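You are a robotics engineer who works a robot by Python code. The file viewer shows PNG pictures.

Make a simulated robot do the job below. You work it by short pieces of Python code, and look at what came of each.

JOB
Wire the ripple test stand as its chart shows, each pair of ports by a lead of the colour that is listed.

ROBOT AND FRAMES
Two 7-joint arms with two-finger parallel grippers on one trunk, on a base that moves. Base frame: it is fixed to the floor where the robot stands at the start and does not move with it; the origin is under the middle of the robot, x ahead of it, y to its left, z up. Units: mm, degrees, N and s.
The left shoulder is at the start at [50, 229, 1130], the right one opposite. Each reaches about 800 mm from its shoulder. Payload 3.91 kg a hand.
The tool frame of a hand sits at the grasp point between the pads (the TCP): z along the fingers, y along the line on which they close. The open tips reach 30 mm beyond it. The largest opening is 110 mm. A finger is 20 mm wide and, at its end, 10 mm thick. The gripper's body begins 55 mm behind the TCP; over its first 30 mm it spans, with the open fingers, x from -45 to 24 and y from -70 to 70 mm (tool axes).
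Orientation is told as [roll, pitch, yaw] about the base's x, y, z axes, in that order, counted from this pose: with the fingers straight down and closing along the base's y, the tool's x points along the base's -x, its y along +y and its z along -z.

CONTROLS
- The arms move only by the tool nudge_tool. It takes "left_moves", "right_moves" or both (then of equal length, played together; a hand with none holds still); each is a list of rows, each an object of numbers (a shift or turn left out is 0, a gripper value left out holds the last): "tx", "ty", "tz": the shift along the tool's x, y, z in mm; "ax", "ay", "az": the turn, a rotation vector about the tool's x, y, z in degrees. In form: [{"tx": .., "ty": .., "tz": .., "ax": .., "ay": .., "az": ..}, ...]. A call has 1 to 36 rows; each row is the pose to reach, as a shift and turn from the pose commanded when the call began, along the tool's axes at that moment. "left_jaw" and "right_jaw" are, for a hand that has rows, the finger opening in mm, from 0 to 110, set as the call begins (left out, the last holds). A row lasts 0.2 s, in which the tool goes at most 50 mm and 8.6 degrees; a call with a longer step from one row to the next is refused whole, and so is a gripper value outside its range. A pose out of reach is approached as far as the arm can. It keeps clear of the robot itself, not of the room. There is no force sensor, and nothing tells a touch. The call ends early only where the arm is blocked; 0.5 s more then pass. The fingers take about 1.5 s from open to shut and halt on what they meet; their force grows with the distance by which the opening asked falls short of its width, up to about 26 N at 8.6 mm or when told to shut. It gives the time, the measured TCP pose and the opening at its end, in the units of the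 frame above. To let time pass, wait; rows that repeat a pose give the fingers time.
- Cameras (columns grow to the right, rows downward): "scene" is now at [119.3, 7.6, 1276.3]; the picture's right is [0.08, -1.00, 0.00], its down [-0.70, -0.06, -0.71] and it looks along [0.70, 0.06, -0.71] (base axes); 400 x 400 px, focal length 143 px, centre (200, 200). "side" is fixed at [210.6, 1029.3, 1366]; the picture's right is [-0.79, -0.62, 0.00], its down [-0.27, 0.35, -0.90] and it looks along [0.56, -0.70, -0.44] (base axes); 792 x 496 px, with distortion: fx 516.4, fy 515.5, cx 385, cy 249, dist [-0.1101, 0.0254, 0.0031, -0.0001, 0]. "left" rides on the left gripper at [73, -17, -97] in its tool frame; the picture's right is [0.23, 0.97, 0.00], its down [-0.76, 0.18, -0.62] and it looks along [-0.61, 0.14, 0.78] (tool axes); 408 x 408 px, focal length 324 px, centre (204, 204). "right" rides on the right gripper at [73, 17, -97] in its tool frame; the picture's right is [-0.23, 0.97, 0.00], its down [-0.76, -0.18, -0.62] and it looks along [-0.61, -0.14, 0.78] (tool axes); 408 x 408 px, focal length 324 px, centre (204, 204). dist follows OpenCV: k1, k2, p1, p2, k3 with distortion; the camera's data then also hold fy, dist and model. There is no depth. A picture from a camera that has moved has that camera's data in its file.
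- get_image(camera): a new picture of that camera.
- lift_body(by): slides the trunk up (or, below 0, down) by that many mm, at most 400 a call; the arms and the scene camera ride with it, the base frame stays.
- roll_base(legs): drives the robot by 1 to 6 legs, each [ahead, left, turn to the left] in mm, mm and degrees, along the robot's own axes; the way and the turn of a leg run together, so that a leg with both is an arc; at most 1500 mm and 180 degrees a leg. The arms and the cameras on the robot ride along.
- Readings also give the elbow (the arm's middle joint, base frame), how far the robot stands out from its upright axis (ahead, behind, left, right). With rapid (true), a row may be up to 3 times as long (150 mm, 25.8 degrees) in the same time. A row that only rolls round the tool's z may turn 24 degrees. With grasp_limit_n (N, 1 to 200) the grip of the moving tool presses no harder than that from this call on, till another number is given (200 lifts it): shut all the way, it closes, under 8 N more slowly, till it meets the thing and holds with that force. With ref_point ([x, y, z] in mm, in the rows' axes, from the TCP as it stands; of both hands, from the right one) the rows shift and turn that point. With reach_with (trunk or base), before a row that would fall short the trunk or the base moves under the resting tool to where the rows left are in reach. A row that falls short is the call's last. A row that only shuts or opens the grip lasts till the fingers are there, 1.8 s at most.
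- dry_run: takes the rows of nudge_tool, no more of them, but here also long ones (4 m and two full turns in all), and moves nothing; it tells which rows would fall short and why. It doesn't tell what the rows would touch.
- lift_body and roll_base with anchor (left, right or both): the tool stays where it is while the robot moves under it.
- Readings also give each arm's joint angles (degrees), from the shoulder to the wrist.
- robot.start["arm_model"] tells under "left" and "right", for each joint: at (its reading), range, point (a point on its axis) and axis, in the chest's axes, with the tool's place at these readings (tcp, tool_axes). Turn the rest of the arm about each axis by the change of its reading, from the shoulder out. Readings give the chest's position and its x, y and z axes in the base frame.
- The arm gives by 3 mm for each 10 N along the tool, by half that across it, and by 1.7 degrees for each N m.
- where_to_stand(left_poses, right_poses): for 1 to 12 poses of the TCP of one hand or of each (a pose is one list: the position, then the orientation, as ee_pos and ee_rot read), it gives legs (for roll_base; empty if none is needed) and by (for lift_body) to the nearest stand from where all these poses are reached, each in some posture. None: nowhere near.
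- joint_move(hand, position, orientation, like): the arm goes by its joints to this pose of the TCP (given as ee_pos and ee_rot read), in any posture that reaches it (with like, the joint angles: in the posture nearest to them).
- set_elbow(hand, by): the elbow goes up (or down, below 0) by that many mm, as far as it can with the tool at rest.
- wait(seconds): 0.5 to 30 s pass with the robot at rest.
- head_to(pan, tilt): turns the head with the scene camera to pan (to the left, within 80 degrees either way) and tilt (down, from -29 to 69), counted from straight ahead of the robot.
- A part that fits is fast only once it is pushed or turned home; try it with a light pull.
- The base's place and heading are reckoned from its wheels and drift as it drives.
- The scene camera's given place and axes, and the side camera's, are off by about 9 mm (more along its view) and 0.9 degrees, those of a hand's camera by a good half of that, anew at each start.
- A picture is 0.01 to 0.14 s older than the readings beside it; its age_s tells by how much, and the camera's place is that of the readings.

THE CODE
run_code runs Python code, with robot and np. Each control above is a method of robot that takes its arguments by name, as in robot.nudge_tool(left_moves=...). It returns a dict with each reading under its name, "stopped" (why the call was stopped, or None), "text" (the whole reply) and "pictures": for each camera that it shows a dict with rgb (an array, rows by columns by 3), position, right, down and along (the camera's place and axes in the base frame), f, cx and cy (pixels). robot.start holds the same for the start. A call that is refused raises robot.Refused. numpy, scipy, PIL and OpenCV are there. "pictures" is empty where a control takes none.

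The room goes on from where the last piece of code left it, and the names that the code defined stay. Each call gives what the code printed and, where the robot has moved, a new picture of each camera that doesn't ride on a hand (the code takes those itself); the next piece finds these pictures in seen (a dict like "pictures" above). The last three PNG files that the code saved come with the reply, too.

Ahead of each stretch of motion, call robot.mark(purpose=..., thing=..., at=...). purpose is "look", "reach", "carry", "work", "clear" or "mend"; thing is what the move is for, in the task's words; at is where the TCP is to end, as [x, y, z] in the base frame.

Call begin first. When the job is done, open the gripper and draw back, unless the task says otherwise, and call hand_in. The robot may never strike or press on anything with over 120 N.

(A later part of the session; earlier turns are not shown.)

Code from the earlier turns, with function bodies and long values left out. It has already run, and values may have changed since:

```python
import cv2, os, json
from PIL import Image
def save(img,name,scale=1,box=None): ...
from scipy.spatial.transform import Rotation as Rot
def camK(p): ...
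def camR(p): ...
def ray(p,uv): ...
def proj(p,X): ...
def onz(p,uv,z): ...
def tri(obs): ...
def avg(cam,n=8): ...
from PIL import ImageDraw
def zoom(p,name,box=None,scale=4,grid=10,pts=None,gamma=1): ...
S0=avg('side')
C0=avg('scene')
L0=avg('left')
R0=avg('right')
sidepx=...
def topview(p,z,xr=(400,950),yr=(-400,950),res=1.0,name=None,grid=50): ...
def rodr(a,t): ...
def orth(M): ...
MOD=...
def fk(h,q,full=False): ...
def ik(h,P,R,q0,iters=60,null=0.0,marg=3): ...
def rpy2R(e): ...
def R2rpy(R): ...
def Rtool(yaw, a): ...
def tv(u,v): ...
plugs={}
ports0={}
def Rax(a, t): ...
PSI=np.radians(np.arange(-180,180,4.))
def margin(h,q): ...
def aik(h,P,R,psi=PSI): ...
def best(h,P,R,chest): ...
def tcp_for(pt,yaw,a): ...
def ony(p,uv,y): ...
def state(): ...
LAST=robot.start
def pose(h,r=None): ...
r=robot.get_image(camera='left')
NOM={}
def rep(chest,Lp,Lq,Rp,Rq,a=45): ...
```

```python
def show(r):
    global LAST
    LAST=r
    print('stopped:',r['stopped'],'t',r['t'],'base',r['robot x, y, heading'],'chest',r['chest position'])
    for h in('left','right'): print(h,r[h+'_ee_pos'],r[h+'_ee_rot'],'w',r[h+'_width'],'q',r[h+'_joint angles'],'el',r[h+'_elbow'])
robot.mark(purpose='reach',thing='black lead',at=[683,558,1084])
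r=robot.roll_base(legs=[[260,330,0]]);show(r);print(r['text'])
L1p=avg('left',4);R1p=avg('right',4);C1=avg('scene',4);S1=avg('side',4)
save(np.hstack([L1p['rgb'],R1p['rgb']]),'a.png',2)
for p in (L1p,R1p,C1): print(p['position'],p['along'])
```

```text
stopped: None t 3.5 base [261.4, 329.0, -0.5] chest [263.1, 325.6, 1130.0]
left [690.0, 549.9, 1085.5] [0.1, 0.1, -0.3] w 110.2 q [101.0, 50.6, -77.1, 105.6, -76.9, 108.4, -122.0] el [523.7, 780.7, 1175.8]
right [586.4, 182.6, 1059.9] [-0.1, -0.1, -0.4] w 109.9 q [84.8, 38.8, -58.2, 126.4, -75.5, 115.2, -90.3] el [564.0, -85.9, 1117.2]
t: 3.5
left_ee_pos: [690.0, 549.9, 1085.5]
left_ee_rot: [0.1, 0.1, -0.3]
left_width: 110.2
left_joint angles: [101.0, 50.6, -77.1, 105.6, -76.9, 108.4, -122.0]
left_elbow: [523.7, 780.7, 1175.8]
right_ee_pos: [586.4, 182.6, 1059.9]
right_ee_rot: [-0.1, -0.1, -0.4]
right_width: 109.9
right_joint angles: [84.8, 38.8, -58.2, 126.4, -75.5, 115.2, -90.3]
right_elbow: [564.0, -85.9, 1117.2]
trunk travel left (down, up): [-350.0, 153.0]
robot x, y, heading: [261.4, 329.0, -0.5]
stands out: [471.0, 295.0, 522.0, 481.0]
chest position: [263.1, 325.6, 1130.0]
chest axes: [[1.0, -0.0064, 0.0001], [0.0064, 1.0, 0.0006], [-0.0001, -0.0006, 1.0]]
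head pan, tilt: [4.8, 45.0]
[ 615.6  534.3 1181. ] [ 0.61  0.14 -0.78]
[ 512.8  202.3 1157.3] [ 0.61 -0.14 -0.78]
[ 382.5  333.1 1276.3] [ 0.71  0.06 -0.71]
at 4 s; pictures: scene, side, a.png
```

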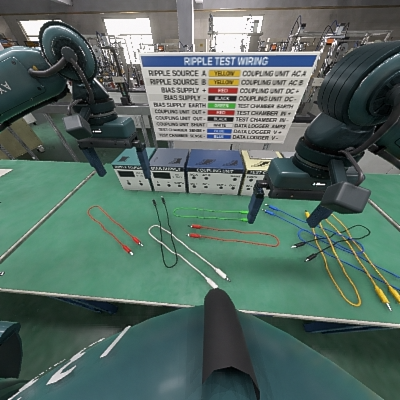

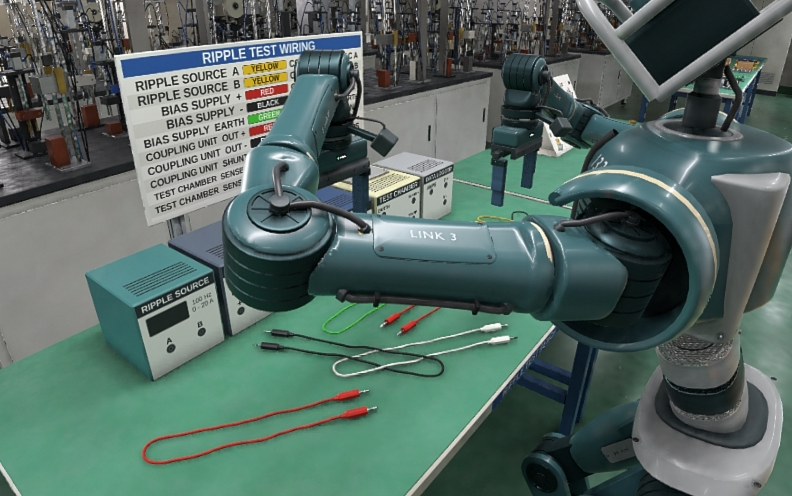

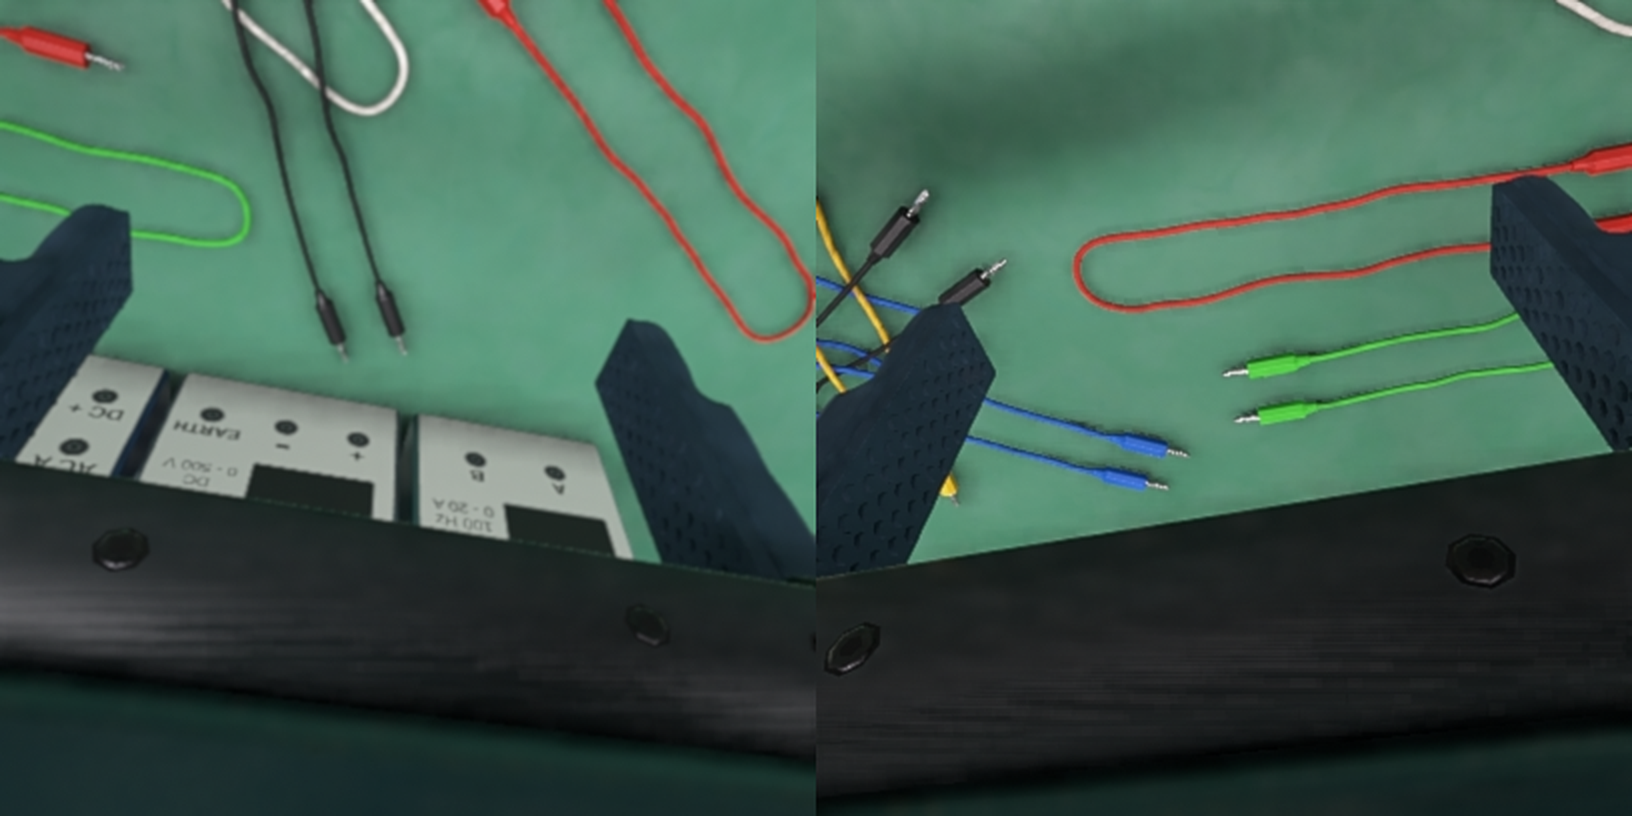

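```python
from scipy.spatial.transform import Slerp
from scipy.interpolate import CubicSpline, PchipInterpolator
NOMt={'left':np.array([73,-17,-97.]),'right':np.array([73,17,-97.])}
NOMM={h:NOM[h][1] for h in NOM}
def pose_from_cam(h,p):
    R=orth(camR(p).T@NOMM[h]);return p['position']-R@NOMt[h],R
def pose_fk(h,r):
    P,R=fk(h,r[h+'_joint angles']);C=orth(np.array(r['chest axes']).T);return np.array(r['chest position'])+C@P,C@R
CMD={}
for h,p in (('left',L1p),('right',R1p)):
    a,b,c=pose(h),pose_from_cam(h,p),pose_fk(h,LAST)
    print(h,a[0],b[0],c[0],R2rpy(a[1]),R2rpy(b[1]),R2rpy(c[1]))
    CMD[h]=((a[0]+b[0]+c[0])/3,orth(a[1]+b[1]+c[1]))
GP=np.array([-4,0,26.])   # point of the pads that takes the plug's axis
YAW={'left':180.,'right':180.};TILT={'left':0.,'right':0.}
def par(h):
    P,R=CMD[h];y=np.degrees(np.arctan2(R[0,1],-R[1,1]));y=YAW[h]+(y-YAW[h]+180)%360-180
    a=np.degrees(np.arctan2(R[2,0],-R[2,2]))
    return np.r_[P+R@GP,y,a]
def path(h,wps,vmax=45,wmax=8.0,n=None,ease=True):
    """wps: [x,y,z,yaw,tilt] of the pad point; smooth spline; returns list of (P,R)"""
    W=np.array([par(h)]+[list(w) for w in wps],float)
    def cost(d): return np.maximum(np.linalg.norm(d[...,:3],axis=-1)/vmax,np.linalg.norm(d[...,3:],axis=-1)/wmax)
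    s=np.r_[0,np.cumsum(np.maximum(cost(np.diff(W,axis=0)),0.05))]
    f=PchipInterpolator(s,W);ss=np.linspace(0,s[-1],600);D=f(ss)
    c=np.r_[0,np.cumsum(cost(np.diff(D,axis=0)))];T=c[-1]
    N=n or (int(np.ceil(T+1.4)) if ease else max(1,int(np.ceil(T))))
    w=np.ones(N)
    if ease and N>=3: w[0]=0.55;w[-1]=0.3;w[-2]=min(w[-2],0.75)
    u=np.cumsum(w)/w.sum()*T
    out=[]
    P0,R0=CMD[h];dR=Rot.from_matrix(R0@Rtool(*W[0,3:]).T).as_rotvec()
    for k,x in enumerate(f(np.interp(u,c,ss))):
        R=Rot.from_rotvec(dR*(1-u[k]/T)).as_matrix()@Rtool(x[3],x[4]);out.append((x[:3]-R@GP,R))
    return out,W[-1]
def rows(h,poses):
    P0,R0=CMD[h];o=[]
    for P,R in poses:
        t=R0.T@(P-P0);a=np.degrees(Rot.from_matrix(R0.T@R).as_rotvec())
        o.append(dict(tx=float(t[0]),ty=float(t[1]),tz=float(t[2]),ax=float(a[0]),ay=float(a[1]),az=float(a[2])))
    return o
def dry(h,wps,**k):
    ps,_=path(h,wps,**k);r=robot.dry_run(**{h+'_moves':rows(h,ps)});print(len(ps),'rows:',r['text']);return r
print(par('left'))
r=dry('left',[[760,530,1010,300,25],[840,535,925,388,45]]);print(r.keys())
```

```text
left [ 690.   549.9 1085.5] [ 688.78  550.78 1084.05] [ 688.52  549.19 1084.31] [ 0.1  0.1 -0.3] [-0.   -0.04 -0.41] [-0.05 -0.01 -0.31]
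right [ 586.4  182.6 1059.9] [ 585.72  185.13 1060.27] [ 585.08  182.79 1059.8 ] [-0.1 -0.1 -0.4] [ 0.11 -0.01 -0.29] [ 0.01  0.03 -0.35]
[ 693.09  549.94 1058.62  179.66    0.02]
29 rows: left hand would fall short: row 25, 26, 27, 28, 29 (row 25: joint 7 at its end (1 is at the shoulder); short by 4.0 mm and 129.0 degrees; another posture of the arm reaches the last pose; with reach_with the robot looks for a place from which the rows are in reach)
dict_keys(['stopped', 'text', 'left hand would fall short', 'pictures'])
at 4 s; pictures: scene, side
```

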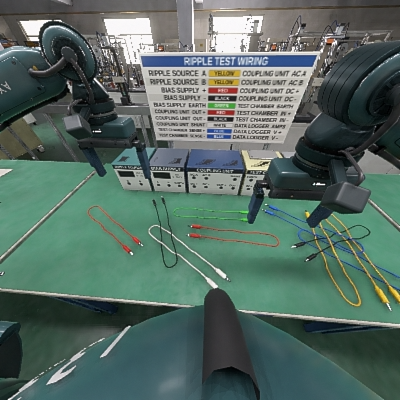

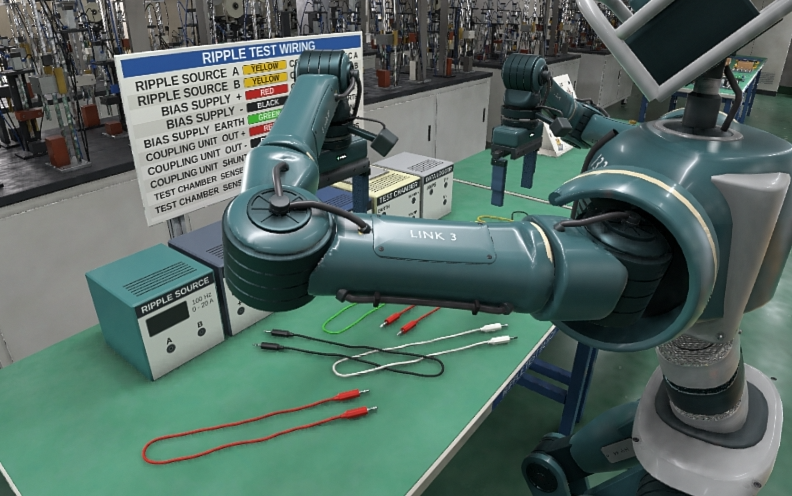

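```python
def chest(r=None):
    r=r or LAST;return np.array(r['chest position']),orth(np.array(r['chest axes']).T)
def sols(h,w,step=3):
    c,C=chest();R=Rtool(w[3],w[4]);P=np.array(w[:3])-R@GP
    q,E=aik(h,C.T@(P-c),C.T@R)
    if q is None: print('out of reach');return
    for i in range(0,len(PSI),step):
        if margin(h,np.r_[q[0,i,:4],0,0,0])>0: print(round(np.degrees(PSI[i])),q[0,i].round(),q[1,i,4:].round(),(C@E[0,i]+c).round())
print('start');sols('left',par('left'))
print('hover');sols('left',[840,535,925,28,45])
print('DCM');sols('left',[860,351,853,0,45])
print('rL');sols('left',[630,580,815,-120,45])
```

```text
start
-24 [  62.  -19.   15.  105.  -61. -154.  -49.] [119. 154. 131.] [ 584.  458. 1009.]
-12 [  60.  -10.    7.  105.  -38. -162.  -32.] [142. 162. 148.] [590. 503. 995.]
0 [  60.   -0.   -0.  105.    0. -165.    0.] [-180.  165. -180.] [592. 551. 990.]
12 [  60.    9.   -8.  105.   38. -162.   33.] [-142.  162. -147.] [591. 599. 995.]
24 [  62.   18.  -16.  105.   61. -154.   49.] [-119.  154. -131.] [ 586.  645. 1009.]
36 [  66.   27.  -24.  105.   74. -145.   57.] [-106.  145. -123.] [ 578.  687. 1031.]
48 [  71.   35.  -35.  105.   84. -136.   60.] [ -96.  136. -120.] [ 566.  723. 1061.]
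60 [  79.   42.  -47.  105.   91. -126.   60.] [ -89.  126. -120.] [ 553.  751. 1098.]
72 [  90.   48.  -62.  105.   98. -116.   59.] [ -82.  116. -121.] [ 537.  771. 1139.]
84 [ 103.   51.  -80.  105.  104. -107.   57.] [ -76.  107. -123.] [ 520.  781. 1183.]
96 [118.  51. -99. 105. 111. -98.  54.] [ -69.   98. -126.] [ 503.  781. 1228.]
108 [ 132.   48. -117.  105.  117.  -89.   50.] [ -63.   89. -130.] [ 486.  771. 1272.]
120 [ 143.   43. -133.  105.  125.  -81.   45.] [ -55.   81. -135.] [ 470.  752. 1313.]
132 [ 151.   35. -145.  105.  134.  -73.   39.] [ -46.   73. -141.] [ 455.  724. 1349.]
hover
-12 [  30.  -16.   -3.  104.  -36.  -93. -161.] [144.  93.  19.] [481. 468. 883.]
0 [  31.   -7.  -11.  104.  -28.  -98. -153.] [152.  98.  27.] [491. 514. 878.]
12 [  34.    2.  -18.  104.  -19. -102. -144.] [161. 102.  36.] [502. 560. 883.]
24 [  37.   11.  -26.  104.  -10. -104. -134.] [170. 104.  46.] [514. 604. 897.]
36 [  42.   19.  -35.  104.    0. -105. -124.] [-180.  105.   56.] [526. 644. 921.]
48 [  49.   26.  -45.  104.   10. -104. -114.] [-170.  104.   66.] [538. 677. 953.]
60 [  57.   32.  -57.  104.   19. -102. -105.] [-161.  102.   75.] [549. 704. 991.]
72 [ 67.  36. -70. 104.  28. -98. -96.] [-152.   98.   84.] [ 558.  721. 1035.]
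84 [ 78.  38. -84. 104.  36. -93. -88.] [-144.   93.   92.] [ 566.  730. 1081.]
96 [ 90.  38. -99. 104.  43. -87. -80.] [-137.   87.  100.] [ 572.  729. 1128.]
108 [ 101.   35. -114.  104.   49.  -80.  -74.] [-131.   80.  106.] [ 575.  718. 1175.]
120 [ 111.   31. -127.  104.   55.  -72.  -68.] [-125.   72.  112.] [ 576.  697. 1218.]
132 [ 119.   25. -138.  104.   60.  -64.  -62.] [-120.   64.  118.] [ 574.  669. 1256.]
DCM
-12 [  25.  -21.  -16.   90.  -26.  -76. -164.] [154.  76.  16.] [453. 436. 878.]
0 [  28.  -13.  -23.   90.  -19.  -79. -156.] [161.  79.  24.] [471. 474. 874.]
12 [  32.   -6.  -31.   90.  -12.  -82. -148.] [168.  82.  32.] [491. 511. 878.]
24 [  37.    1.  -40.   90.   -5.  -83. -139.] [175.  83.  41.] [512. 544. 891.]
36 [  43.    7.  -49.   90.    2.  -83. -131.] [-178.   83.   49.] [534. 574. 911.]
48 [  49.   12.  -59.   90.   10.  -82. -122.] [-170.   82.   58.] [555. 599. 938.]
60 [  57.   15.  -69.   90.   17.  -80. -114.] [-163.   80.   66.] [574. 616. 971.]
72 [  65.   17.  -80.   90.   24.  -77. -105.] [-156.   77.   75.] [ 591.  627. 1008.]
84 [ 74.  18. -92.  90.  30. -73. -98.] [-150.   73.   82.] [ 604.  630. 1047.]
96 [  83.   17. -103.   90.   36.  -69.  -90.] [-144.   69.   90.] [ 614.  625. 1088.]
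108 [  91.   14. -114.   90.   41.  -63.  -83.] [-139.   63.   97.] [ 620.  612. 1128.]
120 [  98.   10. -124.   90.   46.  -57.  -76.] [-134.   57.  104.] [ 621.  592. 1164.]
132 [ 105.    5. -133.   90.   51.  -51.  -69.] [-129.   51.  111.] [ 618.  566. 1197.]
144 [ 111.   -1. -142.   90.   54.  -44.  -61.] [-126.   44.  119.] [ 610.  535. 1224.]
rL
-144 [ 107.   -4.  146.   93. -120.  -82.   -5.] [ 60.  82. 175.] [ 616.  543. 1205.]
-132 [ 102.  -10.  137.   93. -111.  -90.   -8.] [ 69.  90. 172.] [ 618.  510. 1177.]
-120 [  95.  -16.  127.   93. -103.  -98.  -11.] [ 77.  98. 169.] [ 616.  481. 1145.]
-108 [  87.  -21.  116.   93.  -96. -107.  -12.] [ 84. 107. 168.] [ 610.  460. 1108.]
-60 [  51.  -22.   68.   93.  -56. -141.   -2.] [124. 141. 178.] [548. 454. 951.]
-48 [  43.  -18.   57.   93.  -40. -148.    8.] [ 140.  148. -172.] [527. 473. 918.]
-36 [  36.  -13.   47.   93.  -18. -152.   23.] [ 162.  152. -157.] [505. 499. 891.]
-24 [  30.   -6.   37.   93.    6. -153.   42.] [-174.  153. -138.] [484. 531. 871.]
-12 [  26.    1.   29.   93.   30. -150.   59.] [-150.  150. -121.] [465. 568. 859.]
0 [  22.    9.   20.   93.   49. -144.   72.] [-131.  144. -108.] [447. 607. 854.]
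12 [  20.   17.   13.   93.   63. -137.   80.] [-117.  137. -100.] [433. 648. 859.]
24 [  18.   25.    5.   93.   74. -129.   84.] [-106.  129.  -96.] [422. 688. 871.]
36 [  18.   34.   -4.   93.   83. -120.   86.] [-97. 120. -94.] [415. 726. 891.]
48 [  20.   42.  -13.   93.   92. -111.   87.] [-88. 111. -93.] [413. 759. 918.]
60 [  24.   50.  -25.   93.  100. -103.   86.] [-80. 103. -94.] [415. 787. 951.]
72 [ 32.  58. -39.  93. 108. -94.  84.] [-72.  94. -96.] [422. 809. 988.]
84 [ 45.  63. -59.  93. 116. -86.  80.] [ -64.   86. -100.] [ 432.  823. 1028.]
96 [ 64.  66. -85.  93. 124. -78.  76.] [ -56.   78. -104.] [ 447.  829. 1068.]
108 [  84.   65. -112.   93.  134.  -71.   70.] [ -46.   71. -110.] [ 464.  826. 1108.]
120 [ 100.   60. -134.   93.  145.  -66.   63.] [ -35.   66. -117.] [ 483.  815. 1145.]
at 4 s; pictures: none, as the robot has not moved
```

```python
def rows(h,poses):
    P0,R0=CMD[h];o=[];prev=np.zeros(3)
    for P,R in poses:
        t=R0.T@(P-P0);a=np.degrees(Rot.from_matrix(R0.T@R).as_rotvec());n=np.linalg.norm(a)
        if n>1e-6:
            b=a*(n-360)/n
            if np.linalg.norm(b-prev)<np.linalg.norm(a-prev): a=b
        prev=a
        o.append(dict(tx=float(t[0]),ty=float(t[1]),tz=float(t[2]),ax=float(a[0]),ay=float(a[1]),az=float(a[2])))
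    return o
r=dry('left',[[760,530,1010,300,25],[840,535,925,388,45]])
ps,_=path('left',[[760,530,1010,300,25],[840,535,925,388,45]])
for x in rows('left',ps)[-10:]: print({k:round(v) for k,v in x.items()})
```

```text
29 rows: every row is in reach
{'tx': -84, 'ty': -14, 'tz': 70, 'ax': 40, 'ay': 12, 'az': -143}
{'tx': -89, 'ty': -14, 'tz': 77, 'ax': 44, 'ay': 10, 'az': -150}
{'tx': -95, 'ty': -15, 'tz': 85, 'ax': 48, 'ay': 7, 'az': -156}
{'tx': -101, 'ty': -16, 'tz': 93, 'ax': 53, 'ay': 4, 'az': -162}
{'tx': -107, 'ty': -17, 'tz': 101, 'ax': 58, 'ay': 1, 'az': -168}
{'tx': -114, 'ty': -18, 'tz': 110, 'ax': 63, 'ay': -3, 'az': -174}
{'tx': -121, 'ty': -19, 'tz': 119, 'ax': 68, 'ay': -8, 'az': -180}
{'tx': -129, 'ty': -20, 'tz': 128, 'ax': 73, 'ay': -13, 'az': -185}
{'tx': -135, 'ty': -21, 'tz': 136, 'ax': 77, 'ay': -18, 'az': -188}
{'tx': -137, 'ty': -21, 'tz': 138, 'ax': 79, 'ay': -20, 'az': -190}
at 4 s; pictures: scene, side
```

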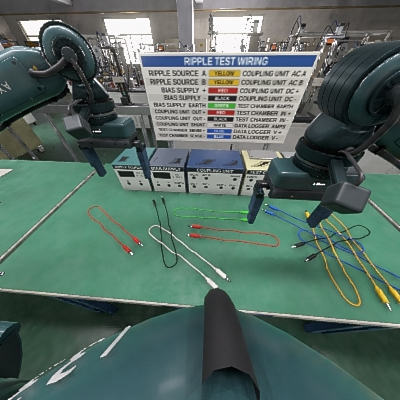

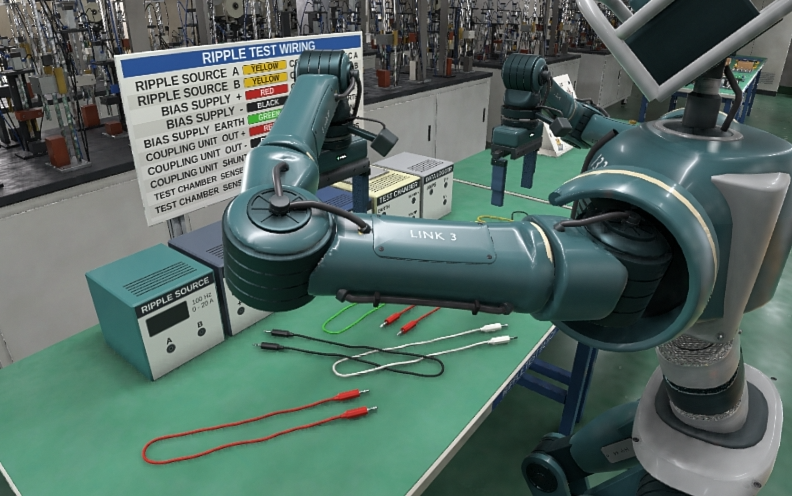

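```python
IMG=[];STAND=1
def snap(h,n=4,stand=None,p=None,r=None,tag=''):
    p=p or avg(h,n);r=r or LAST
    p['hand']=h;p['stand']=STAND if stand is None else stand;p['tag']=tag
    p['poses']=dict(read=pose(h,r),cam=pose_from_cam(h,p),fk=pose_fk(h,r),cmd=CMD[h]);p['w']=r[h+'_width'];p['id']=len(IMG)
    IMG.append(p);return p
snap('left',stand=0,p=L0,r=robot.start);snap('right',stand=0,p=R0,r=robot.start);snap('left',p=L1p);snap('right',p=R1p)
def go(h,wps,purpose=None,thing=None,jaw=None,check=True,hold=0,verbose=True,extra={},**k):
    ps,W=path(h,wps,**k);ps=ps+[ps[-1]]*hold
    rw=rows(h,ps)
    if check:
        d=robot.dry_run(**{h+'_moves':rw})
        if 'every row is in reach' not in d['text']: print('NOT MOVED:',d['text']);raise RuntimeError('dry run')
    if purpose: robot.mark(purpose=purpose,thing=thing,at=[round(float(x),1) for x in ps[-1][0]])
    kw={h+'_moves':rw};kw.update(extra)
    if jaw is not None: kw[h+'_jaw']=jaw
    r=robot.nudge_tool(**kw)
    global LAST
    LAST=r;CMD[h]=ps[-1];YAW[h]=W[3]
    if verbose or r['stopped']:
        P,R=pose(h)
        print(f"{h} n={len(rw)} t={r['t']} stopped={r['stopped']} pad={P+R@GP} err={P-CMD[h][0]} rot={np.degrees(Rot.from_matrix(R@CMD[h][1].T).as_rotvec())} w={r[h+'_width']} q={r[h+'_joint angles']} el={r[h+'_elbow']} chestz={r['chest position'][2]}")
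    if r['stopped']: print(r['text']);raise RuntimeError('stopped')
    return r
r=go('left',[[760,530,1005,300,25],[820,524,915,388,45]],'reach','black lead',jaw=36)
print(r['text'])
p=snap('left');print({k:(v[0],R2rpy(v[1])) for k,v in p['poses'].items()})
zoom(p,'a.png',(0,0,408,300),3,grid=20)
```

```text
left n=29 t=9.7 stopped=None pad=[818.99 524.63 916.43] err=[-0.96  0.7   1.49] rot=[-0.16  0.14 -0.07] w=35.9 q=[91.9, 37.4, -102.7, 108.3, -136.4, 88.3, 104.7] el=[574.0, 727.8, 1132.6] chestz=1126.4
t: 9.7
left_ee_pos: [805.3, 517.4, 937.7]
left_ee_rot: [0.1, 44.8, -152.0]
left_width: 35.9
left_joint angles: [91.9, 37.4, -102.7, 108.3, -136.4, 88.3, 104.7]
left_elbow: [574.0, 727.8, 1132.6]
right_ee_pos: [584.4, 183.8, 1060.6]
right_ee_rot: [-0.1, -0.1, -0.4]
right_width: 109.9
right_joint angles: [85.3, 38.8, -58.2, 126.2, -75.1, 115.2, -90.3]
right_elbow: [561.3, -82.0, 1116.6]
left joints allow a turn about the tool's z of: [300.0, -90.0]
trunk travel left (down, up): [-350.0, 153.0]
robot x, y, heading: [261.6, 329.2, -0.5]
stands out: [578.0, 295.0, 465.0, 480.0]
chest position: [263.5, 325.6, 1126.4]
chest axes: [[1.0, -0.0063, 0.0], [0.0063, 1.0, 0.0], [0.0, 0.0, 1.0]]
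head pan, tilt: [4.8, 45.0]
{'read': (array([805.3, 517.4, 937.7]), array([   0.1,   44.8, -152. ])), 'cam': (array([805.17, 517.79, 936.25]), array([   0.04,   44.83, -152.09])), 'fk': (array([805.64, 516.27, 935.59]), array([   0.15,   44.9 , -151.89])), 'cmd': (array([806.26, 516.7 , 936.21]), array([  -0.,   45., -152.]))}
at 10 s; pictures: scene, side, a.png
```

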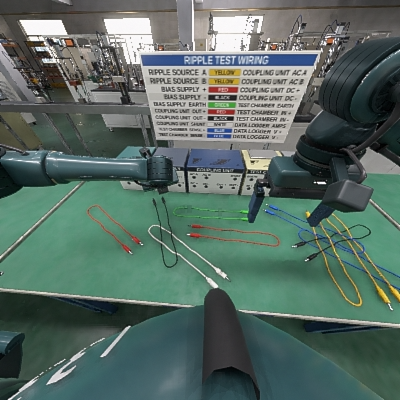

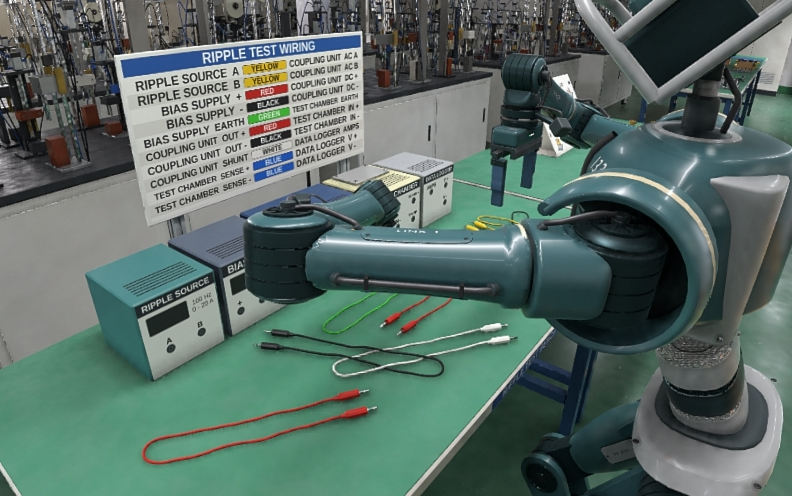

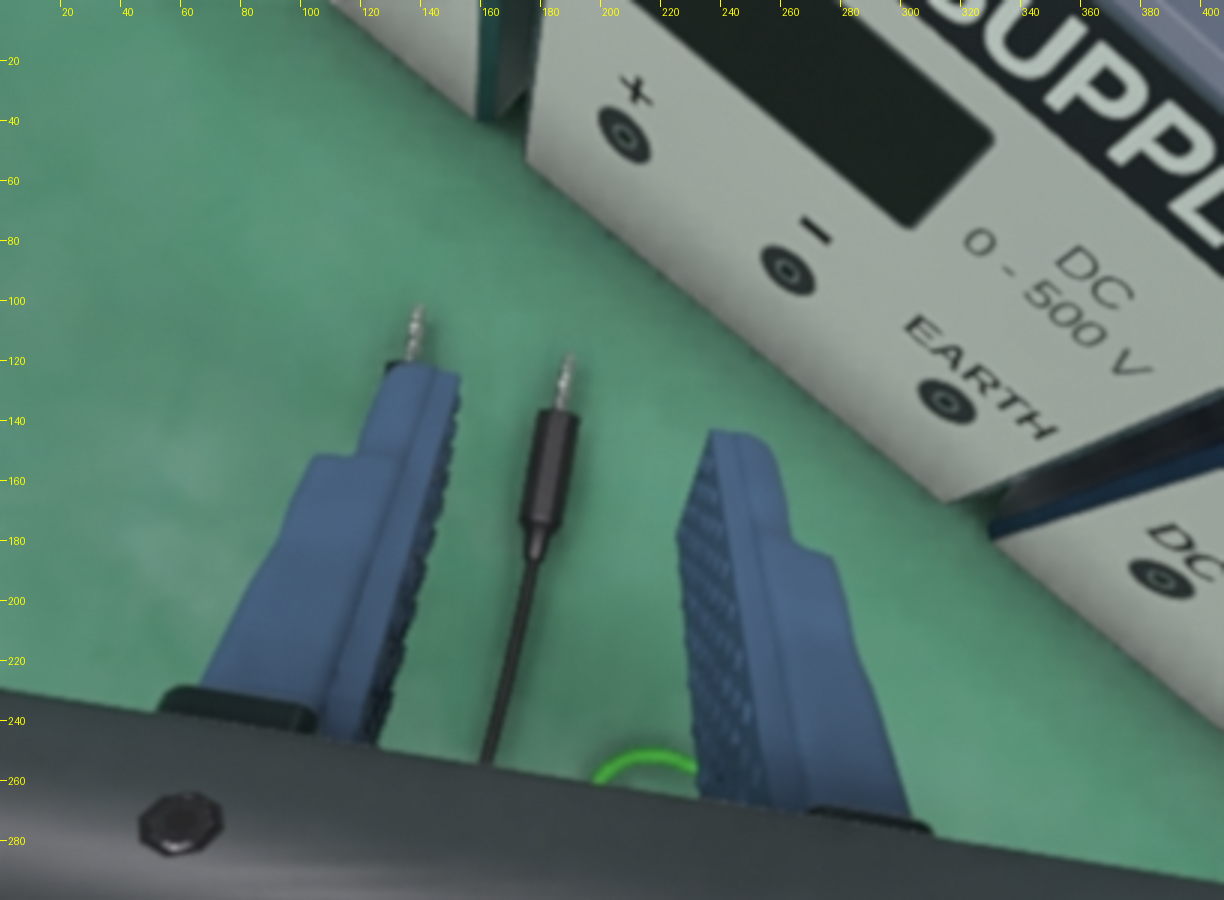

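```python
p=IMG[4]
def sheet(ims,name,cols=None):
    cols=cols or len(ims);w=max(i.width for i in ims);hh=max(i.height for i in ims)
    W=Image.new('RGB',(w*cols,hh*((len(ims)+cols-1)//cols)))
    for k,i in enumerate(ims):W.paste(i,((k%cols)*w,(k//cols)*hh))
    W.save(name)
sheet([zoom(p,None,(u-20,v-20,u+20,v+20),10,gamma=0.7) for u,v in((208,45),(262,90),(315,133),(387,192))],'a.png')
sheet([zoom(p,None,(120,95,250,200),8,gamma=0.7)],'b.png')
sheet([zoom(IMG[2],None,(20,130,300,250),5,gamma=0.8),zoom(IMG[3],None,(30,85,310,260),5,gamma=0.8)],'c.png',1)
```

```text
at 10 s; pictures: a.png, b.png, c.png
```

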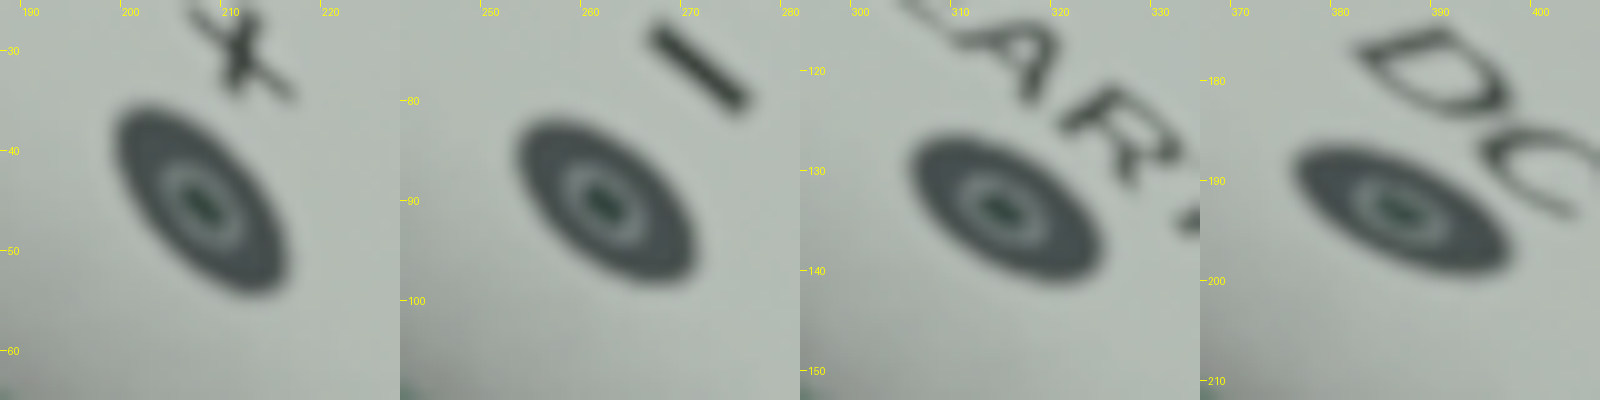

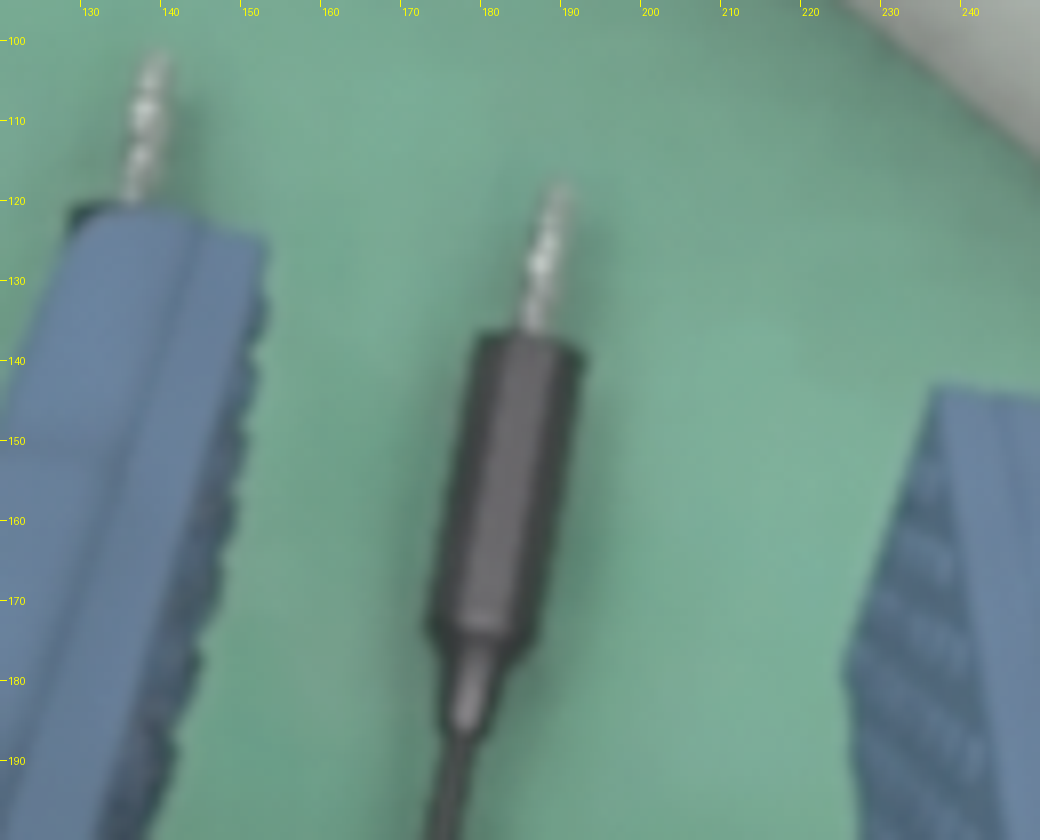

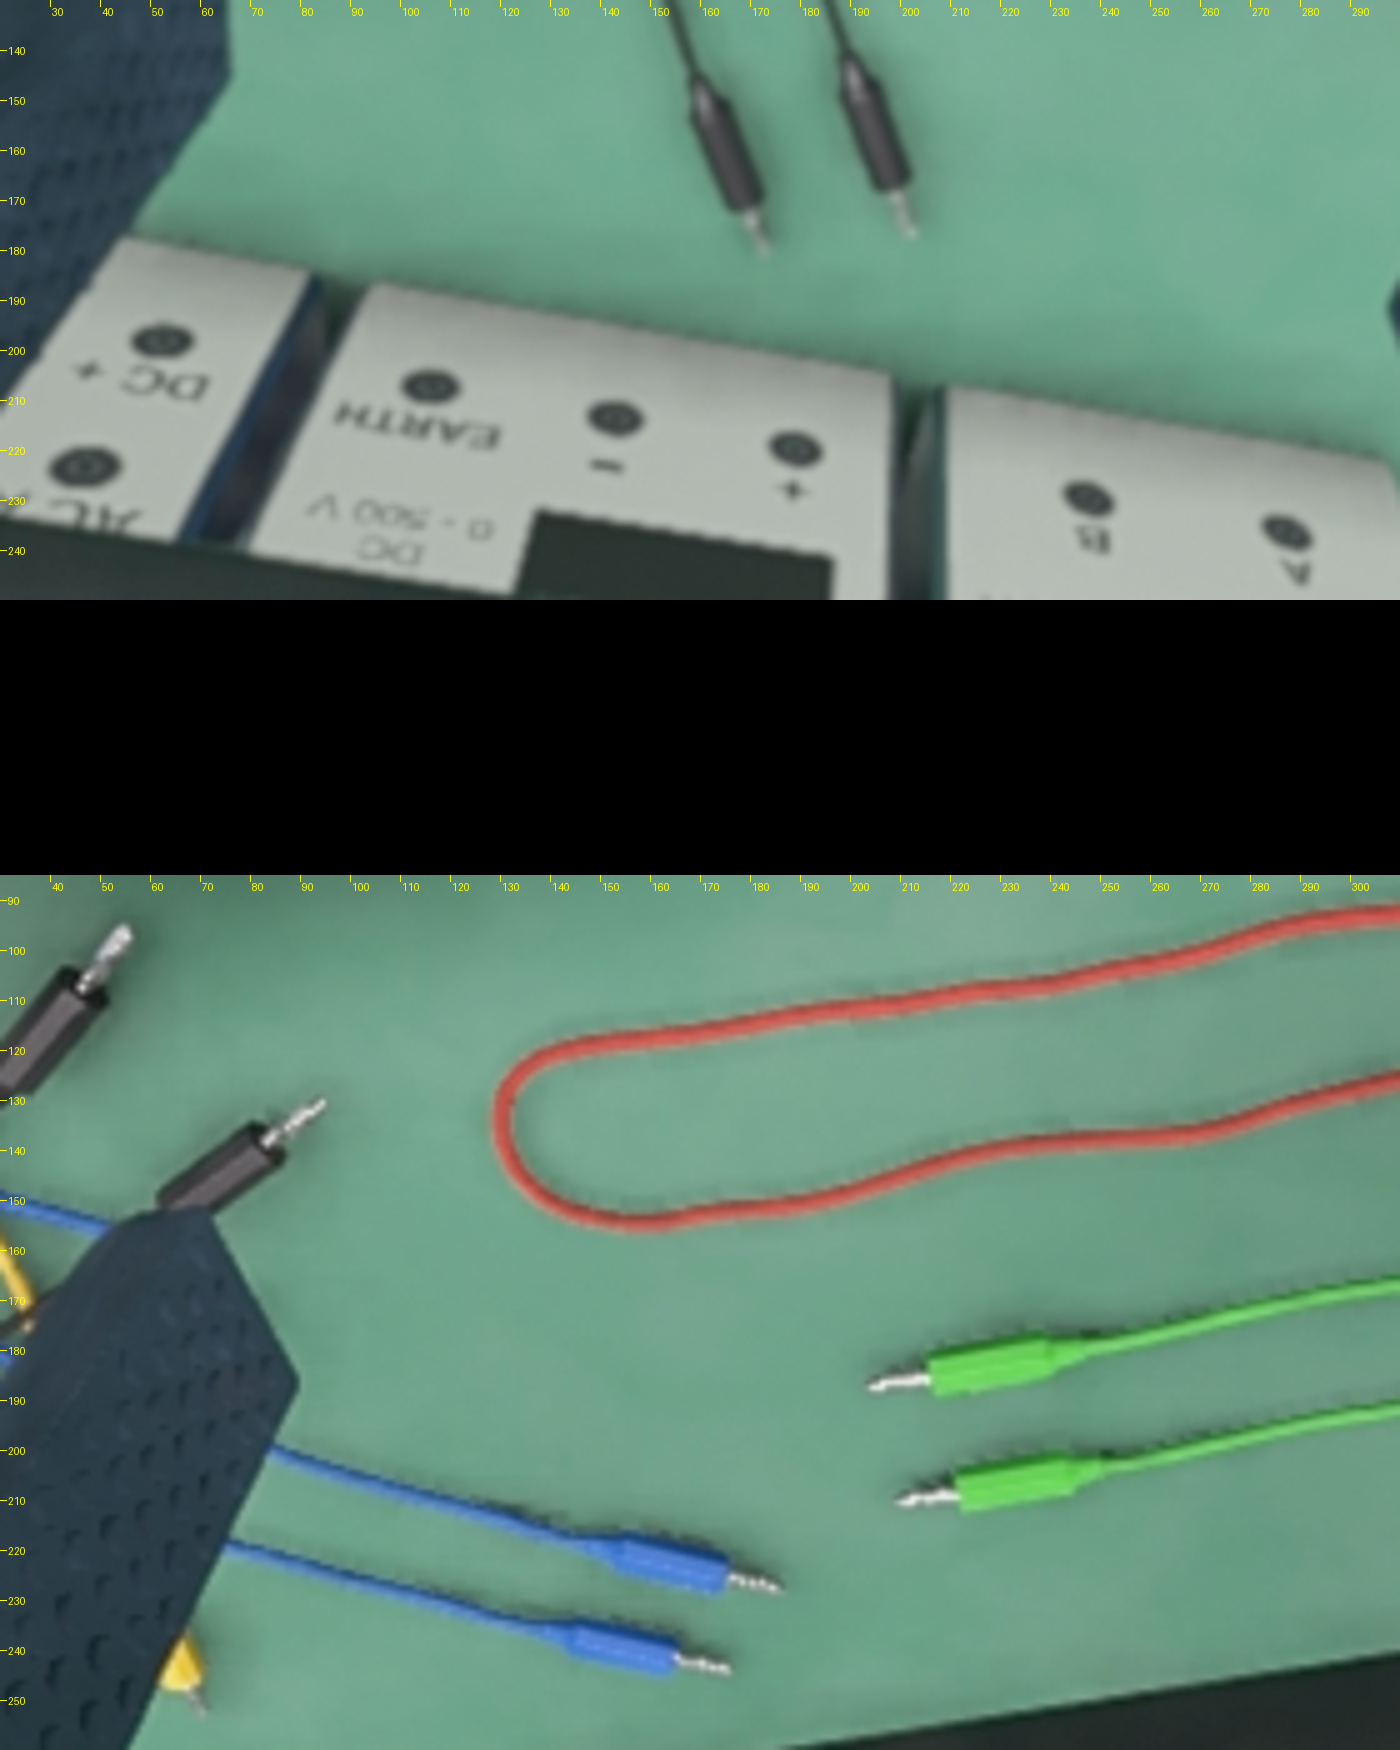

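```python
from scipy import ndimage as ndi
from scipy.sparse import lil_matrix
def port_centroid(p,uv,rad):
    g=p['rgb'].astype(float).mean(2);u,v=int(round(uv[0])),int(round(uv[1]));k=int(rad*1.9+3)
    x0,y0=max(u-k,0),max(v-k,0);w=g[y0:v+k,x0:u+k]
    if w.size==0: return None
    yy,xx=np.mgrid[y0:y0+w.shape[0],x0:x0+w.shape[1]]+.5
    d=np.hypot(xx-uv[0],yy-uv[1])
    if not (d<rad*.8).any(): return None
    bg=np.percentile(w[d<rad*1.8],80);fg=np.percentile(w[d<rad*.9],25)
    if bg-fg<25: return None
    lab,n=ndi.label(w<(bg+fg)/2)
    if n==0: return None
    cand=[(np.hypot(xx[lab==i].mean()-uv[0],yy[lab==i].mean()-uv[1]),i) for i in range(1,n+1) if (lab==i).sum()>rad*rad*.4]
    if not cand: return None
    m=ndi.binary_fill_holes(lab==min(cand)[1])
    if m[0].any() or m[-1].any() or m[:,0].any() or m[:,-1].any(): return None
    ring=ndi.binary_dilation(m,iterations=3)&~ndi.binary_dilation(m,iterations=2)
    bg=np.percentile(w[ring],60)
    a=np.clip((bg-w)/(bg-fg),0,1);a=np.clip((a-.2)/.6,0,1);a[ndi.binary_erosion(m)]=1;a[~ndi.binary_dilation(m,iterations=1)]=0
    return np.array([(a*xx).sum()/a.sum(),(a*yy).sum()/a.sum()]),a.sum()
OBS={}   # (image key) -> {point:(uv,sigma)}
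def addport(key,p,k,uv,rad,s):
    c=port_centroid(p,uv,rad)
    if c is None: print('no port',key,k);return
    OBS.setdefault(key,{})[k]=(c[0],s)
    if np.linalg.norm(c[0]-uv)>1.5: print('far',key,k,c[0]-uv)
for k,uv in sidepx.items(): addport('S',S0,k,uv,3.5,.4)
for k,uv in dict(DCP=(52.5,198),ACA=(37,223),BE=(106,207),BM=(143,213.6),BP=(179,220),RB=(237.6,229.6),RA=(277.4,236.4)).items(): addport(2,IMG[2],k,uv,6,.25)
for k,uv in dict(BP=(208,45),BM=(262,90),BE=(315,133),DCP=(387,192)).items(): addport(4,IMG[4],k,uv,11,.25)
man={0:dict(w1=(205.25,136),w2=(232,117),rM1=(267.25,251.75),rM2=(277,235.5),g2=(106,245.5)),
1:dict(bB1=(133,220.5),bB2=(140.5,201.5),yB2=(193.75,185.75),yB1=(226.5,178.5),kR2=(356.25,221.75)),
2:dict(kL2=(173.4,181),kL1=(202.6,177.6),rM1=(61.5,34)),
3:dict(kR2=(55.4,95),kR1=(95.2,130.4),g2=(203.2,187.2),g1=(209,210.6),bA2=(187,227.6),bA1=(176.6,244),yA1=(71,253)),
4:dict(kL1=(140,101),kL2=(190.4,116.9)),
'S':dict(w1=(508.4,325),w2=(517.6,337.6),rM1=(380.4,327),rM2=(397.4,335),bB1=(600,229.3),bB2=(609.5,235.3),yB2=(602.5,246),yB1=(598.3,252.5),kR2=(525.3,264.5),kR1=(502.8,262.5),
 kL2=(263.2,331.2),kL1=(252.6,344.6),g1=(424.6,260),g2=(439.2,265.2),rL1=(369.4,390.2),rL2=(377.6,407.4),bA1=(421.3,244.3),bA2=(425,251.5),yA1=(463.8,225.8),yA2=(469.7,221.5))}
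for key,d in man.items():
    for k,uv in d.items(): OBS.setdefault(key,{})['t_'+k]=(np.array(uv),.7)
FING=[('left',110.2,(-10,-1),(66.3,145)),('left',110.2,(10,-1),(64,106.3)),('left',110.2,(-10,1),(298.3,190)),('left',110.2,(10,1),(314.3,160)),
('left',35.9,(10,-1),(153.5,124.5)),('left',35.9,(10,1),(236.3,142.8)),('left',35.9,(-10,1),(225,178)),
('right',109.9,(-10,-1),(90,186.5)),('right',109.9,(10,-1),(72.3,152)),('right',109.9,(-10,1),(337.3,136.7)),('right',109.9,(10,1),(338,92))]
UP=set('ACA ACB SH TE SP AM VP'.split())
PT={k:v.copy() for k,v in ports0.items()}
for k in man['S']: PT['t_'+k]=onz(S0,man['S'][k],812)
PAR=dict(left=np.zeros(6),right=np.zeros(6),S=np.zeros(6),st0=np.zeros(3),glob=np.array([903,0,852,812.]),fing=np.array([10,0,30.]))
def meanpose(p):
    ps=p['poses'];ks=['read','cam','fk']
    return np.mean([ps[k][0] for k in ks],0),orth(sum(ps[k][1] for k in ks))
def rv(v): return Rot.from_rotvec(np.radians(v)).as_matrix()
def handeye(h,par=None):
    x=(par or PAR)[h];return NOMt[h]+x[:3],rv(x[3:])@NOMM[h]
def standT(s,par=None):
    if s==1: return np.eye(3),np.zeros(3)
    x=(par or PAR)['st%d'%s];R=rv([0,0,x[2]]);c=np.array([700,300,0.]);return R,c-R@c+np.r_[x[:2],0]
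def toolpose(p,par=None):
    par=par or PAR
    if 'mp' not in p: p['mp']=meanpose(p)
    P,R=p['mp'];Rs,ts=standT(p['stand'],par);P=Rs@P+ts;R=Rs@R
    d=par.get('i%d'%p['id'])
    if d is not None: P=P+d[:3];R=rv(d[3:])@R
    return P,R
def cam(key,par=None):
    par=par or PAR
    if key=='S':
        q=dict(S0);x=par['S'];M=rv(x[3:])@camR(S0);q['position']=S0['position']+x[:3]
    else:
        p=IMG[key];q=dict(p);P,R=toolpose(p,par);t,Mt=handeye(p['hand'],par);q['position']=P+R@t;M=Mt@R.T
    q['right'],q['down'],q['along']=M;return q
def fproj(q,X):
    Xc=(np.asarray(X)-q['position'])@np.array([q['right'],q['down'],q['along']]).T
    x=Xc[...,0]/Xc[...,2];y=Xc[...,1]/Xc[...,2]
    if 'dist' in q:
        d=q['dist'];r2=x*x+y*y;f=1+d[0]*r2+d[1]*r2*r2
        x,y=x*f+2*d[2]*x*y+d[3]*(r2+2*x*x),y*f+d[2]*(r2+2*y*y)+2*d[3]*x*y
    return np.stack([q['f']*x+q['cx'],q.get('fy',q['f'])*y+q['cy']],-1)
CIRC=8*np.array([[0,np.cos(t),np.sin(t)] for t in np.arange(8)*np.pi/4])
def disc_centre(q,X):
    c=fproj(q,X+CIRC);n=np.roll(c,-1,0);cr=c[:,0]*n[:,1]-n[:,0]*c[:,1];return ((c+n)*cr[:,None]).sum(0)/(3*cr.sum())
def toolcam(h,par=None):
    t,M=handeye(h,par);return dict(position=t,right=M[0],down=M[1],along=M[2],f=324.4,cx=204,cy=204)
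EXTRA=[]
def ba(verbose=True):
    for k in OBS:
        if k!='S': PAR.setdefault('i%d'%k,np.zeros(6))
    names=[('P',k) for k in PAR]+[('X',k) for k in PT];sl={};x0=[];n=0
    for t,k in names:
        v=(PAR if t=='P' else PT)[k];sl[t,k]=slice(n,n+len(v));n+=len(v);x0.append(v)
    x0=np.concatenate(x0)
    def unpack(x): return {k:x[sl['P',k]] for k in PAR},{k:x[sl['X',k]] for k in PT}
    blocks=[]
    for key,d in OBS.items():
        dep=[('P','S')] if key=='S' else [('P',IMG[key]['hand']),('P','i%d'%key)]+([('P','st%d'%IMG[key]['stand'])] if IMG[key]['stand']!=1 else [])
        def f(par,pt,key=key,d=d):
            q=cam(key,par);return np.concatenate([((fproj(q,pt[k]) if k.startswith('t_') else disc_centre(q,pt[k]))-uv)/s for k,(uv,s) in d.items()])
        if d: blocks.append((('img',key),f,dep+[('X',k) for k in d]))
    for k in PAR:
        s={'l':[6,6,6,.6,.6,.6],'r':[6,6,6,.6,.6,.6],'S':[12,12,12,1,1,1],'s':[15,15,1],'i':[.5,.5,.5,.08,.08,.08]}.get(k[0])
        if s: blocks.append((('prior',k),lambda par,pt,k=k,s=s:par[k]/s,[('P',k)]))
    blocks.append((('prior','fing'),lambda par,pt:(par['fing']-[10,0,30])/[1,.5,.7],[('P','fing')]))
    def ff(par,pt):
        g=par['fing'];tc={h:toolcam(h,par) for h in MOD}
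        return np.concatenate([(fproj(tc[h],[np.sign(x)*g[0],s*(w/2+g[1]),g[2]])-uv)/1.0 for h,w,(x,s),uv in FING])
    blocks.append((('fing',''),ff,[('P','left'),('P','right'),('P','fing')]))
    for k in PT:
        if k.startswith('t_'): f=lambda par,pt,k=k:np.array([(pt[k][2]-par['glob'][3])/.6])
        else: f=lambda par,pt,k=k:np.array([(pt[k][0]-par['glob'][0]-par['glob'][1]*(pt[k][1]-300)/1000)/.15,(pt[k][2]-par['glob'][2]-50*(k in UP))/.1])
        blocks.append((('pt',k),f,[('P','glob'),('X',k)]))
    blocks+=EXTRA
    x=x0.copy()
    for it in range(8):
        Js=[];rs=[]
        par,pt=unpack(x)
        for nm,f,dep in blocks:
            r0=f(par,pt);J=np.zeros((len(r0),n))
            for d in dep:
                for j in range(sl[d].start,sl[d].stop):
                    x[j]+=1e-3;J[:,j]=(f(par,pt)-r0)/1e-3;x[j]-=1e-3
            w=1/np.sqrt(np.maximum(1,np.abs(r0)/2)) if it>1 else np.ones(len(r0))
            Js.append(J*w[:,None]);rs.append(r0*w)
        J=np.vstack(Js);r=np.concatenate(rs);H=J.T@J+1e-8*np.eye(n);dx=-np.linalg.solve(H,J.T@r);x+=dx
        if np.abs(dx).max()<.02 and it>1:break
    par,pt=unpack(x);PAR.update({k:v.copy() for k,v in par.items()});PT.update({k:v.copy() for k,v in pt.items()})
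    sd=np.sqrt(np.diag(np.linalg.inv(H)))
    print('chi2/dof',round(r@r/(len(r)-n),2))
    for k in PAR:
        if k[0]!='i': print(k,PAR[k],'+-',sd[sl['P',k]])
    if verbose:
        for nm,f,dep in blocks:
            if nm[0] in('img','fing','x'):
                rr=f(par,pt);print(nm,'rms',round(np.sqrt((rr**2).mean()),2),'max',round(np.abs(rr).max(),1),PAR.get('i%s'%nm[1],''))
ba()
print({k:np.round(v,1).tolist() for k,v in PT.items()})
```

```text
chi2/dof 0.26
left [-0.87  6.55 -2.87 -0.29  0.28 -0.13] +- [0.68 0.4  1.19 0.13 0.12 0.14]
right [-9.69 -1.55  4.15 -0.18 -0.04 -0.09] +- [0.71 0.95 1.12 0.25 0.32 0.17]
S [ 8.74 -7.21 -4.13  0.27  0.13 -0.17] +- [4.13 3.2  3.64 0.19 0.23 0.13]
st0 [-1.71 -2.14  0.12] +- [1.75 1.67 0.23]
glob [913.21   2.52 843.45 804.51] +- [1.37 3.15 1.7  1.96]
fing [ 9.31  0.41 30.06] +- [0.16 0.31 0.67]
('img', 'S') rms 0.3 max 1.2 
('img', 2) rms 0.22 max 0.7 [-0.1   0.02 -0.02 -0.    0.01  0.  ]
('img', 4) rms 0.07 max 0.1 [ 0.06  0.04 -0.    0.   -0.   -0.  ]
('img', 0) rms 0.4 max 0.9 [-0.06 -0.04  0.07  0.01 -0.01 -0.02]
('img', 1) rms 0.27 max 0.6 [ 0.06  0.04  0.03 -0.   -0.01  0.01]
('img', 3) rms 0.31 max 0.7 [ 0.03 -0.05 -0.07  0.    0.01 -0.01]
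('fing', '') rms 0.56 max 1.1 
{'RA': [914.3, 714.8, 843.4], 'RB': [914.1, 654.9, 843.5], 'BP': [913.9, 570.2, 843.4], 'BM': [913.8, 520.0, 843.4], 'BE': [913.6, 470.1, 843.4], 'ACA': [913.5, 400.4, 893.5], 'ACB': [913.3, 345.6, 893.5], 'DCP': [913.5, 400.5, 843.4], 'DCM': [913.3, 345.7, 843.4], 'OP': [913.1, 275.9, 843.4], 'OM': [913.0, 221.3, 843.4], 'SH': [913.0, 221.0, 893.4], 'TE': [912.8, 151.4, 893.5], 'IP': [912.8, 151.5, 843.4], 'IM': [912.7, 96.9, 843.4], 'SP': [912.5, 32.0, 893.4], 'SM': [912.5, 32.5, 843.4], 'AM': [912.3, -47.2, 893.4], 'VP': [912.2, -117.1, 893.4], 'VM': [912.2, -117.1, 843.4], 't_w1': [533.0, 256.5, 804.5], 't_w2': [501.0, 282.7, 804.5], 't_rM1': [718.7, 407.6, 804.2], 't_rM2': [677.7, 409.1, 804.5], 't_bB1': [533.4, -295.4, 804.5], 't_bB2': [502.7, -273.1, 804.6], 't_yB2': [494.9, -196.4, 804.4], 't_yB1': [492.9, -152.6, 804.5], 't_kR2': [607.2, 14.3, 804.6], 't_kR1': [655.0, 38.0, 804.5], 't_kL2': [878.5, 553.2, 804.5], 't_kL1': [862.6, 591.9, 804.6], 't_g1': [803.8, 138.9, 804.6], 't_g2': [763.1, 140.8, 804.7], 't_rL1': [624.1, 552.6, 804.5], 't_rL2': [590.2, 574.0, 804.5], 't_bA1': [856.3, 76.2, 804.6], 't_bA2': [827.8, 100.7, 804.5], 't_yA1': [835.1, -88.5, 804.6], 't_yA2': [834.0, -122.2, 804.5]}
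at 10 s; pictures: none, as the robot has not moved
```

```python
GP=np.array([-6.5,0,27.])
q=cam(4)
for n,uv in dict(tip=(190.4,116.9),fl=(179.5,136.5),fr=(193.3,139.3),rl=(173,173.5),rr=(186.8,176),cone=(177.7,187),cab=(162,254)).items(): print(n,onz(q,uv,804.5))
def rect(q,c,yaw,z,name=None,lx=(-45,35),ly=(-20,20),res=0.1,marks=()):
    """top view about point c, heading up"""
    d=np.array([np.cos(np.radians(yaw)),np.sin(np.radians(yaw)),0]);l=np.array([-d[1],d[0],0])
    a=np.arange(lx[1],lx[0],-res);b=np.arange(ly[1],ly[0],-res)
    X=np.r_[c[:2],z]+a[:,None,None]*d+b[None,:,None]*l
    uv=(fproj(q,X)-.5).astype(np.float32);img=cv2.remap(q['rgb'],uv[...,0],uv[...,1],cv2.INTER_CUBIC)
    img=(255*(img/255.)**.7).astype(np.uint8)
    im=Image.fromarray(img);dr=ImageDraw.Draw(im)
    for t in range(-100,100,5):
        if lx[0]<t<lx[1]: y=(lx[1]-t)/res;dr.line([0,y,8,y],fill=(255,255,0));dr.text((10,y-5),str(t),fill=(255,255,0))
        if ly[0]<t<ly[1]: x=(ly[1]-t)/res;dr.line([x,0,x,8],fill=(255,255,0));dr.text((x-4,10),str(t),fill=(255,255,0))
    x=ly[1]/res
    for y in range(0,im.height,12): dr.line([x,y,x,y+2],fill=(255,0,255))
    for t in marks: y=(lx[1]-t)/res;dr.line([x-70,y,x-40,y],fill=(255,0,255));dr.line([x+40,y,x+70,y],fill=(255,0,255))
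    if name: im.save(name)
    return im
tip=PT['t_kL2'];d=np.array([np.cos(np.radians(27)),np.sin(np.radians(27)),0])
sheet([rect(cam(k),tip-16*d,27,804.5) for k in (4,2)],'a.png')
```

```text
tip [878.54 553.27 804.5 ]
fl [859.88 550.05 804.5 ]
fr [865.24 540.08 804.5 ]
rl [832.77 535.59 804.5 ]
rr [838.08 525.84 804.5 ]
cone [826.55 526.08 804.5 ]
cab [777.91 503.67 804.5 ]
at 10 s; pictures: a.png
```

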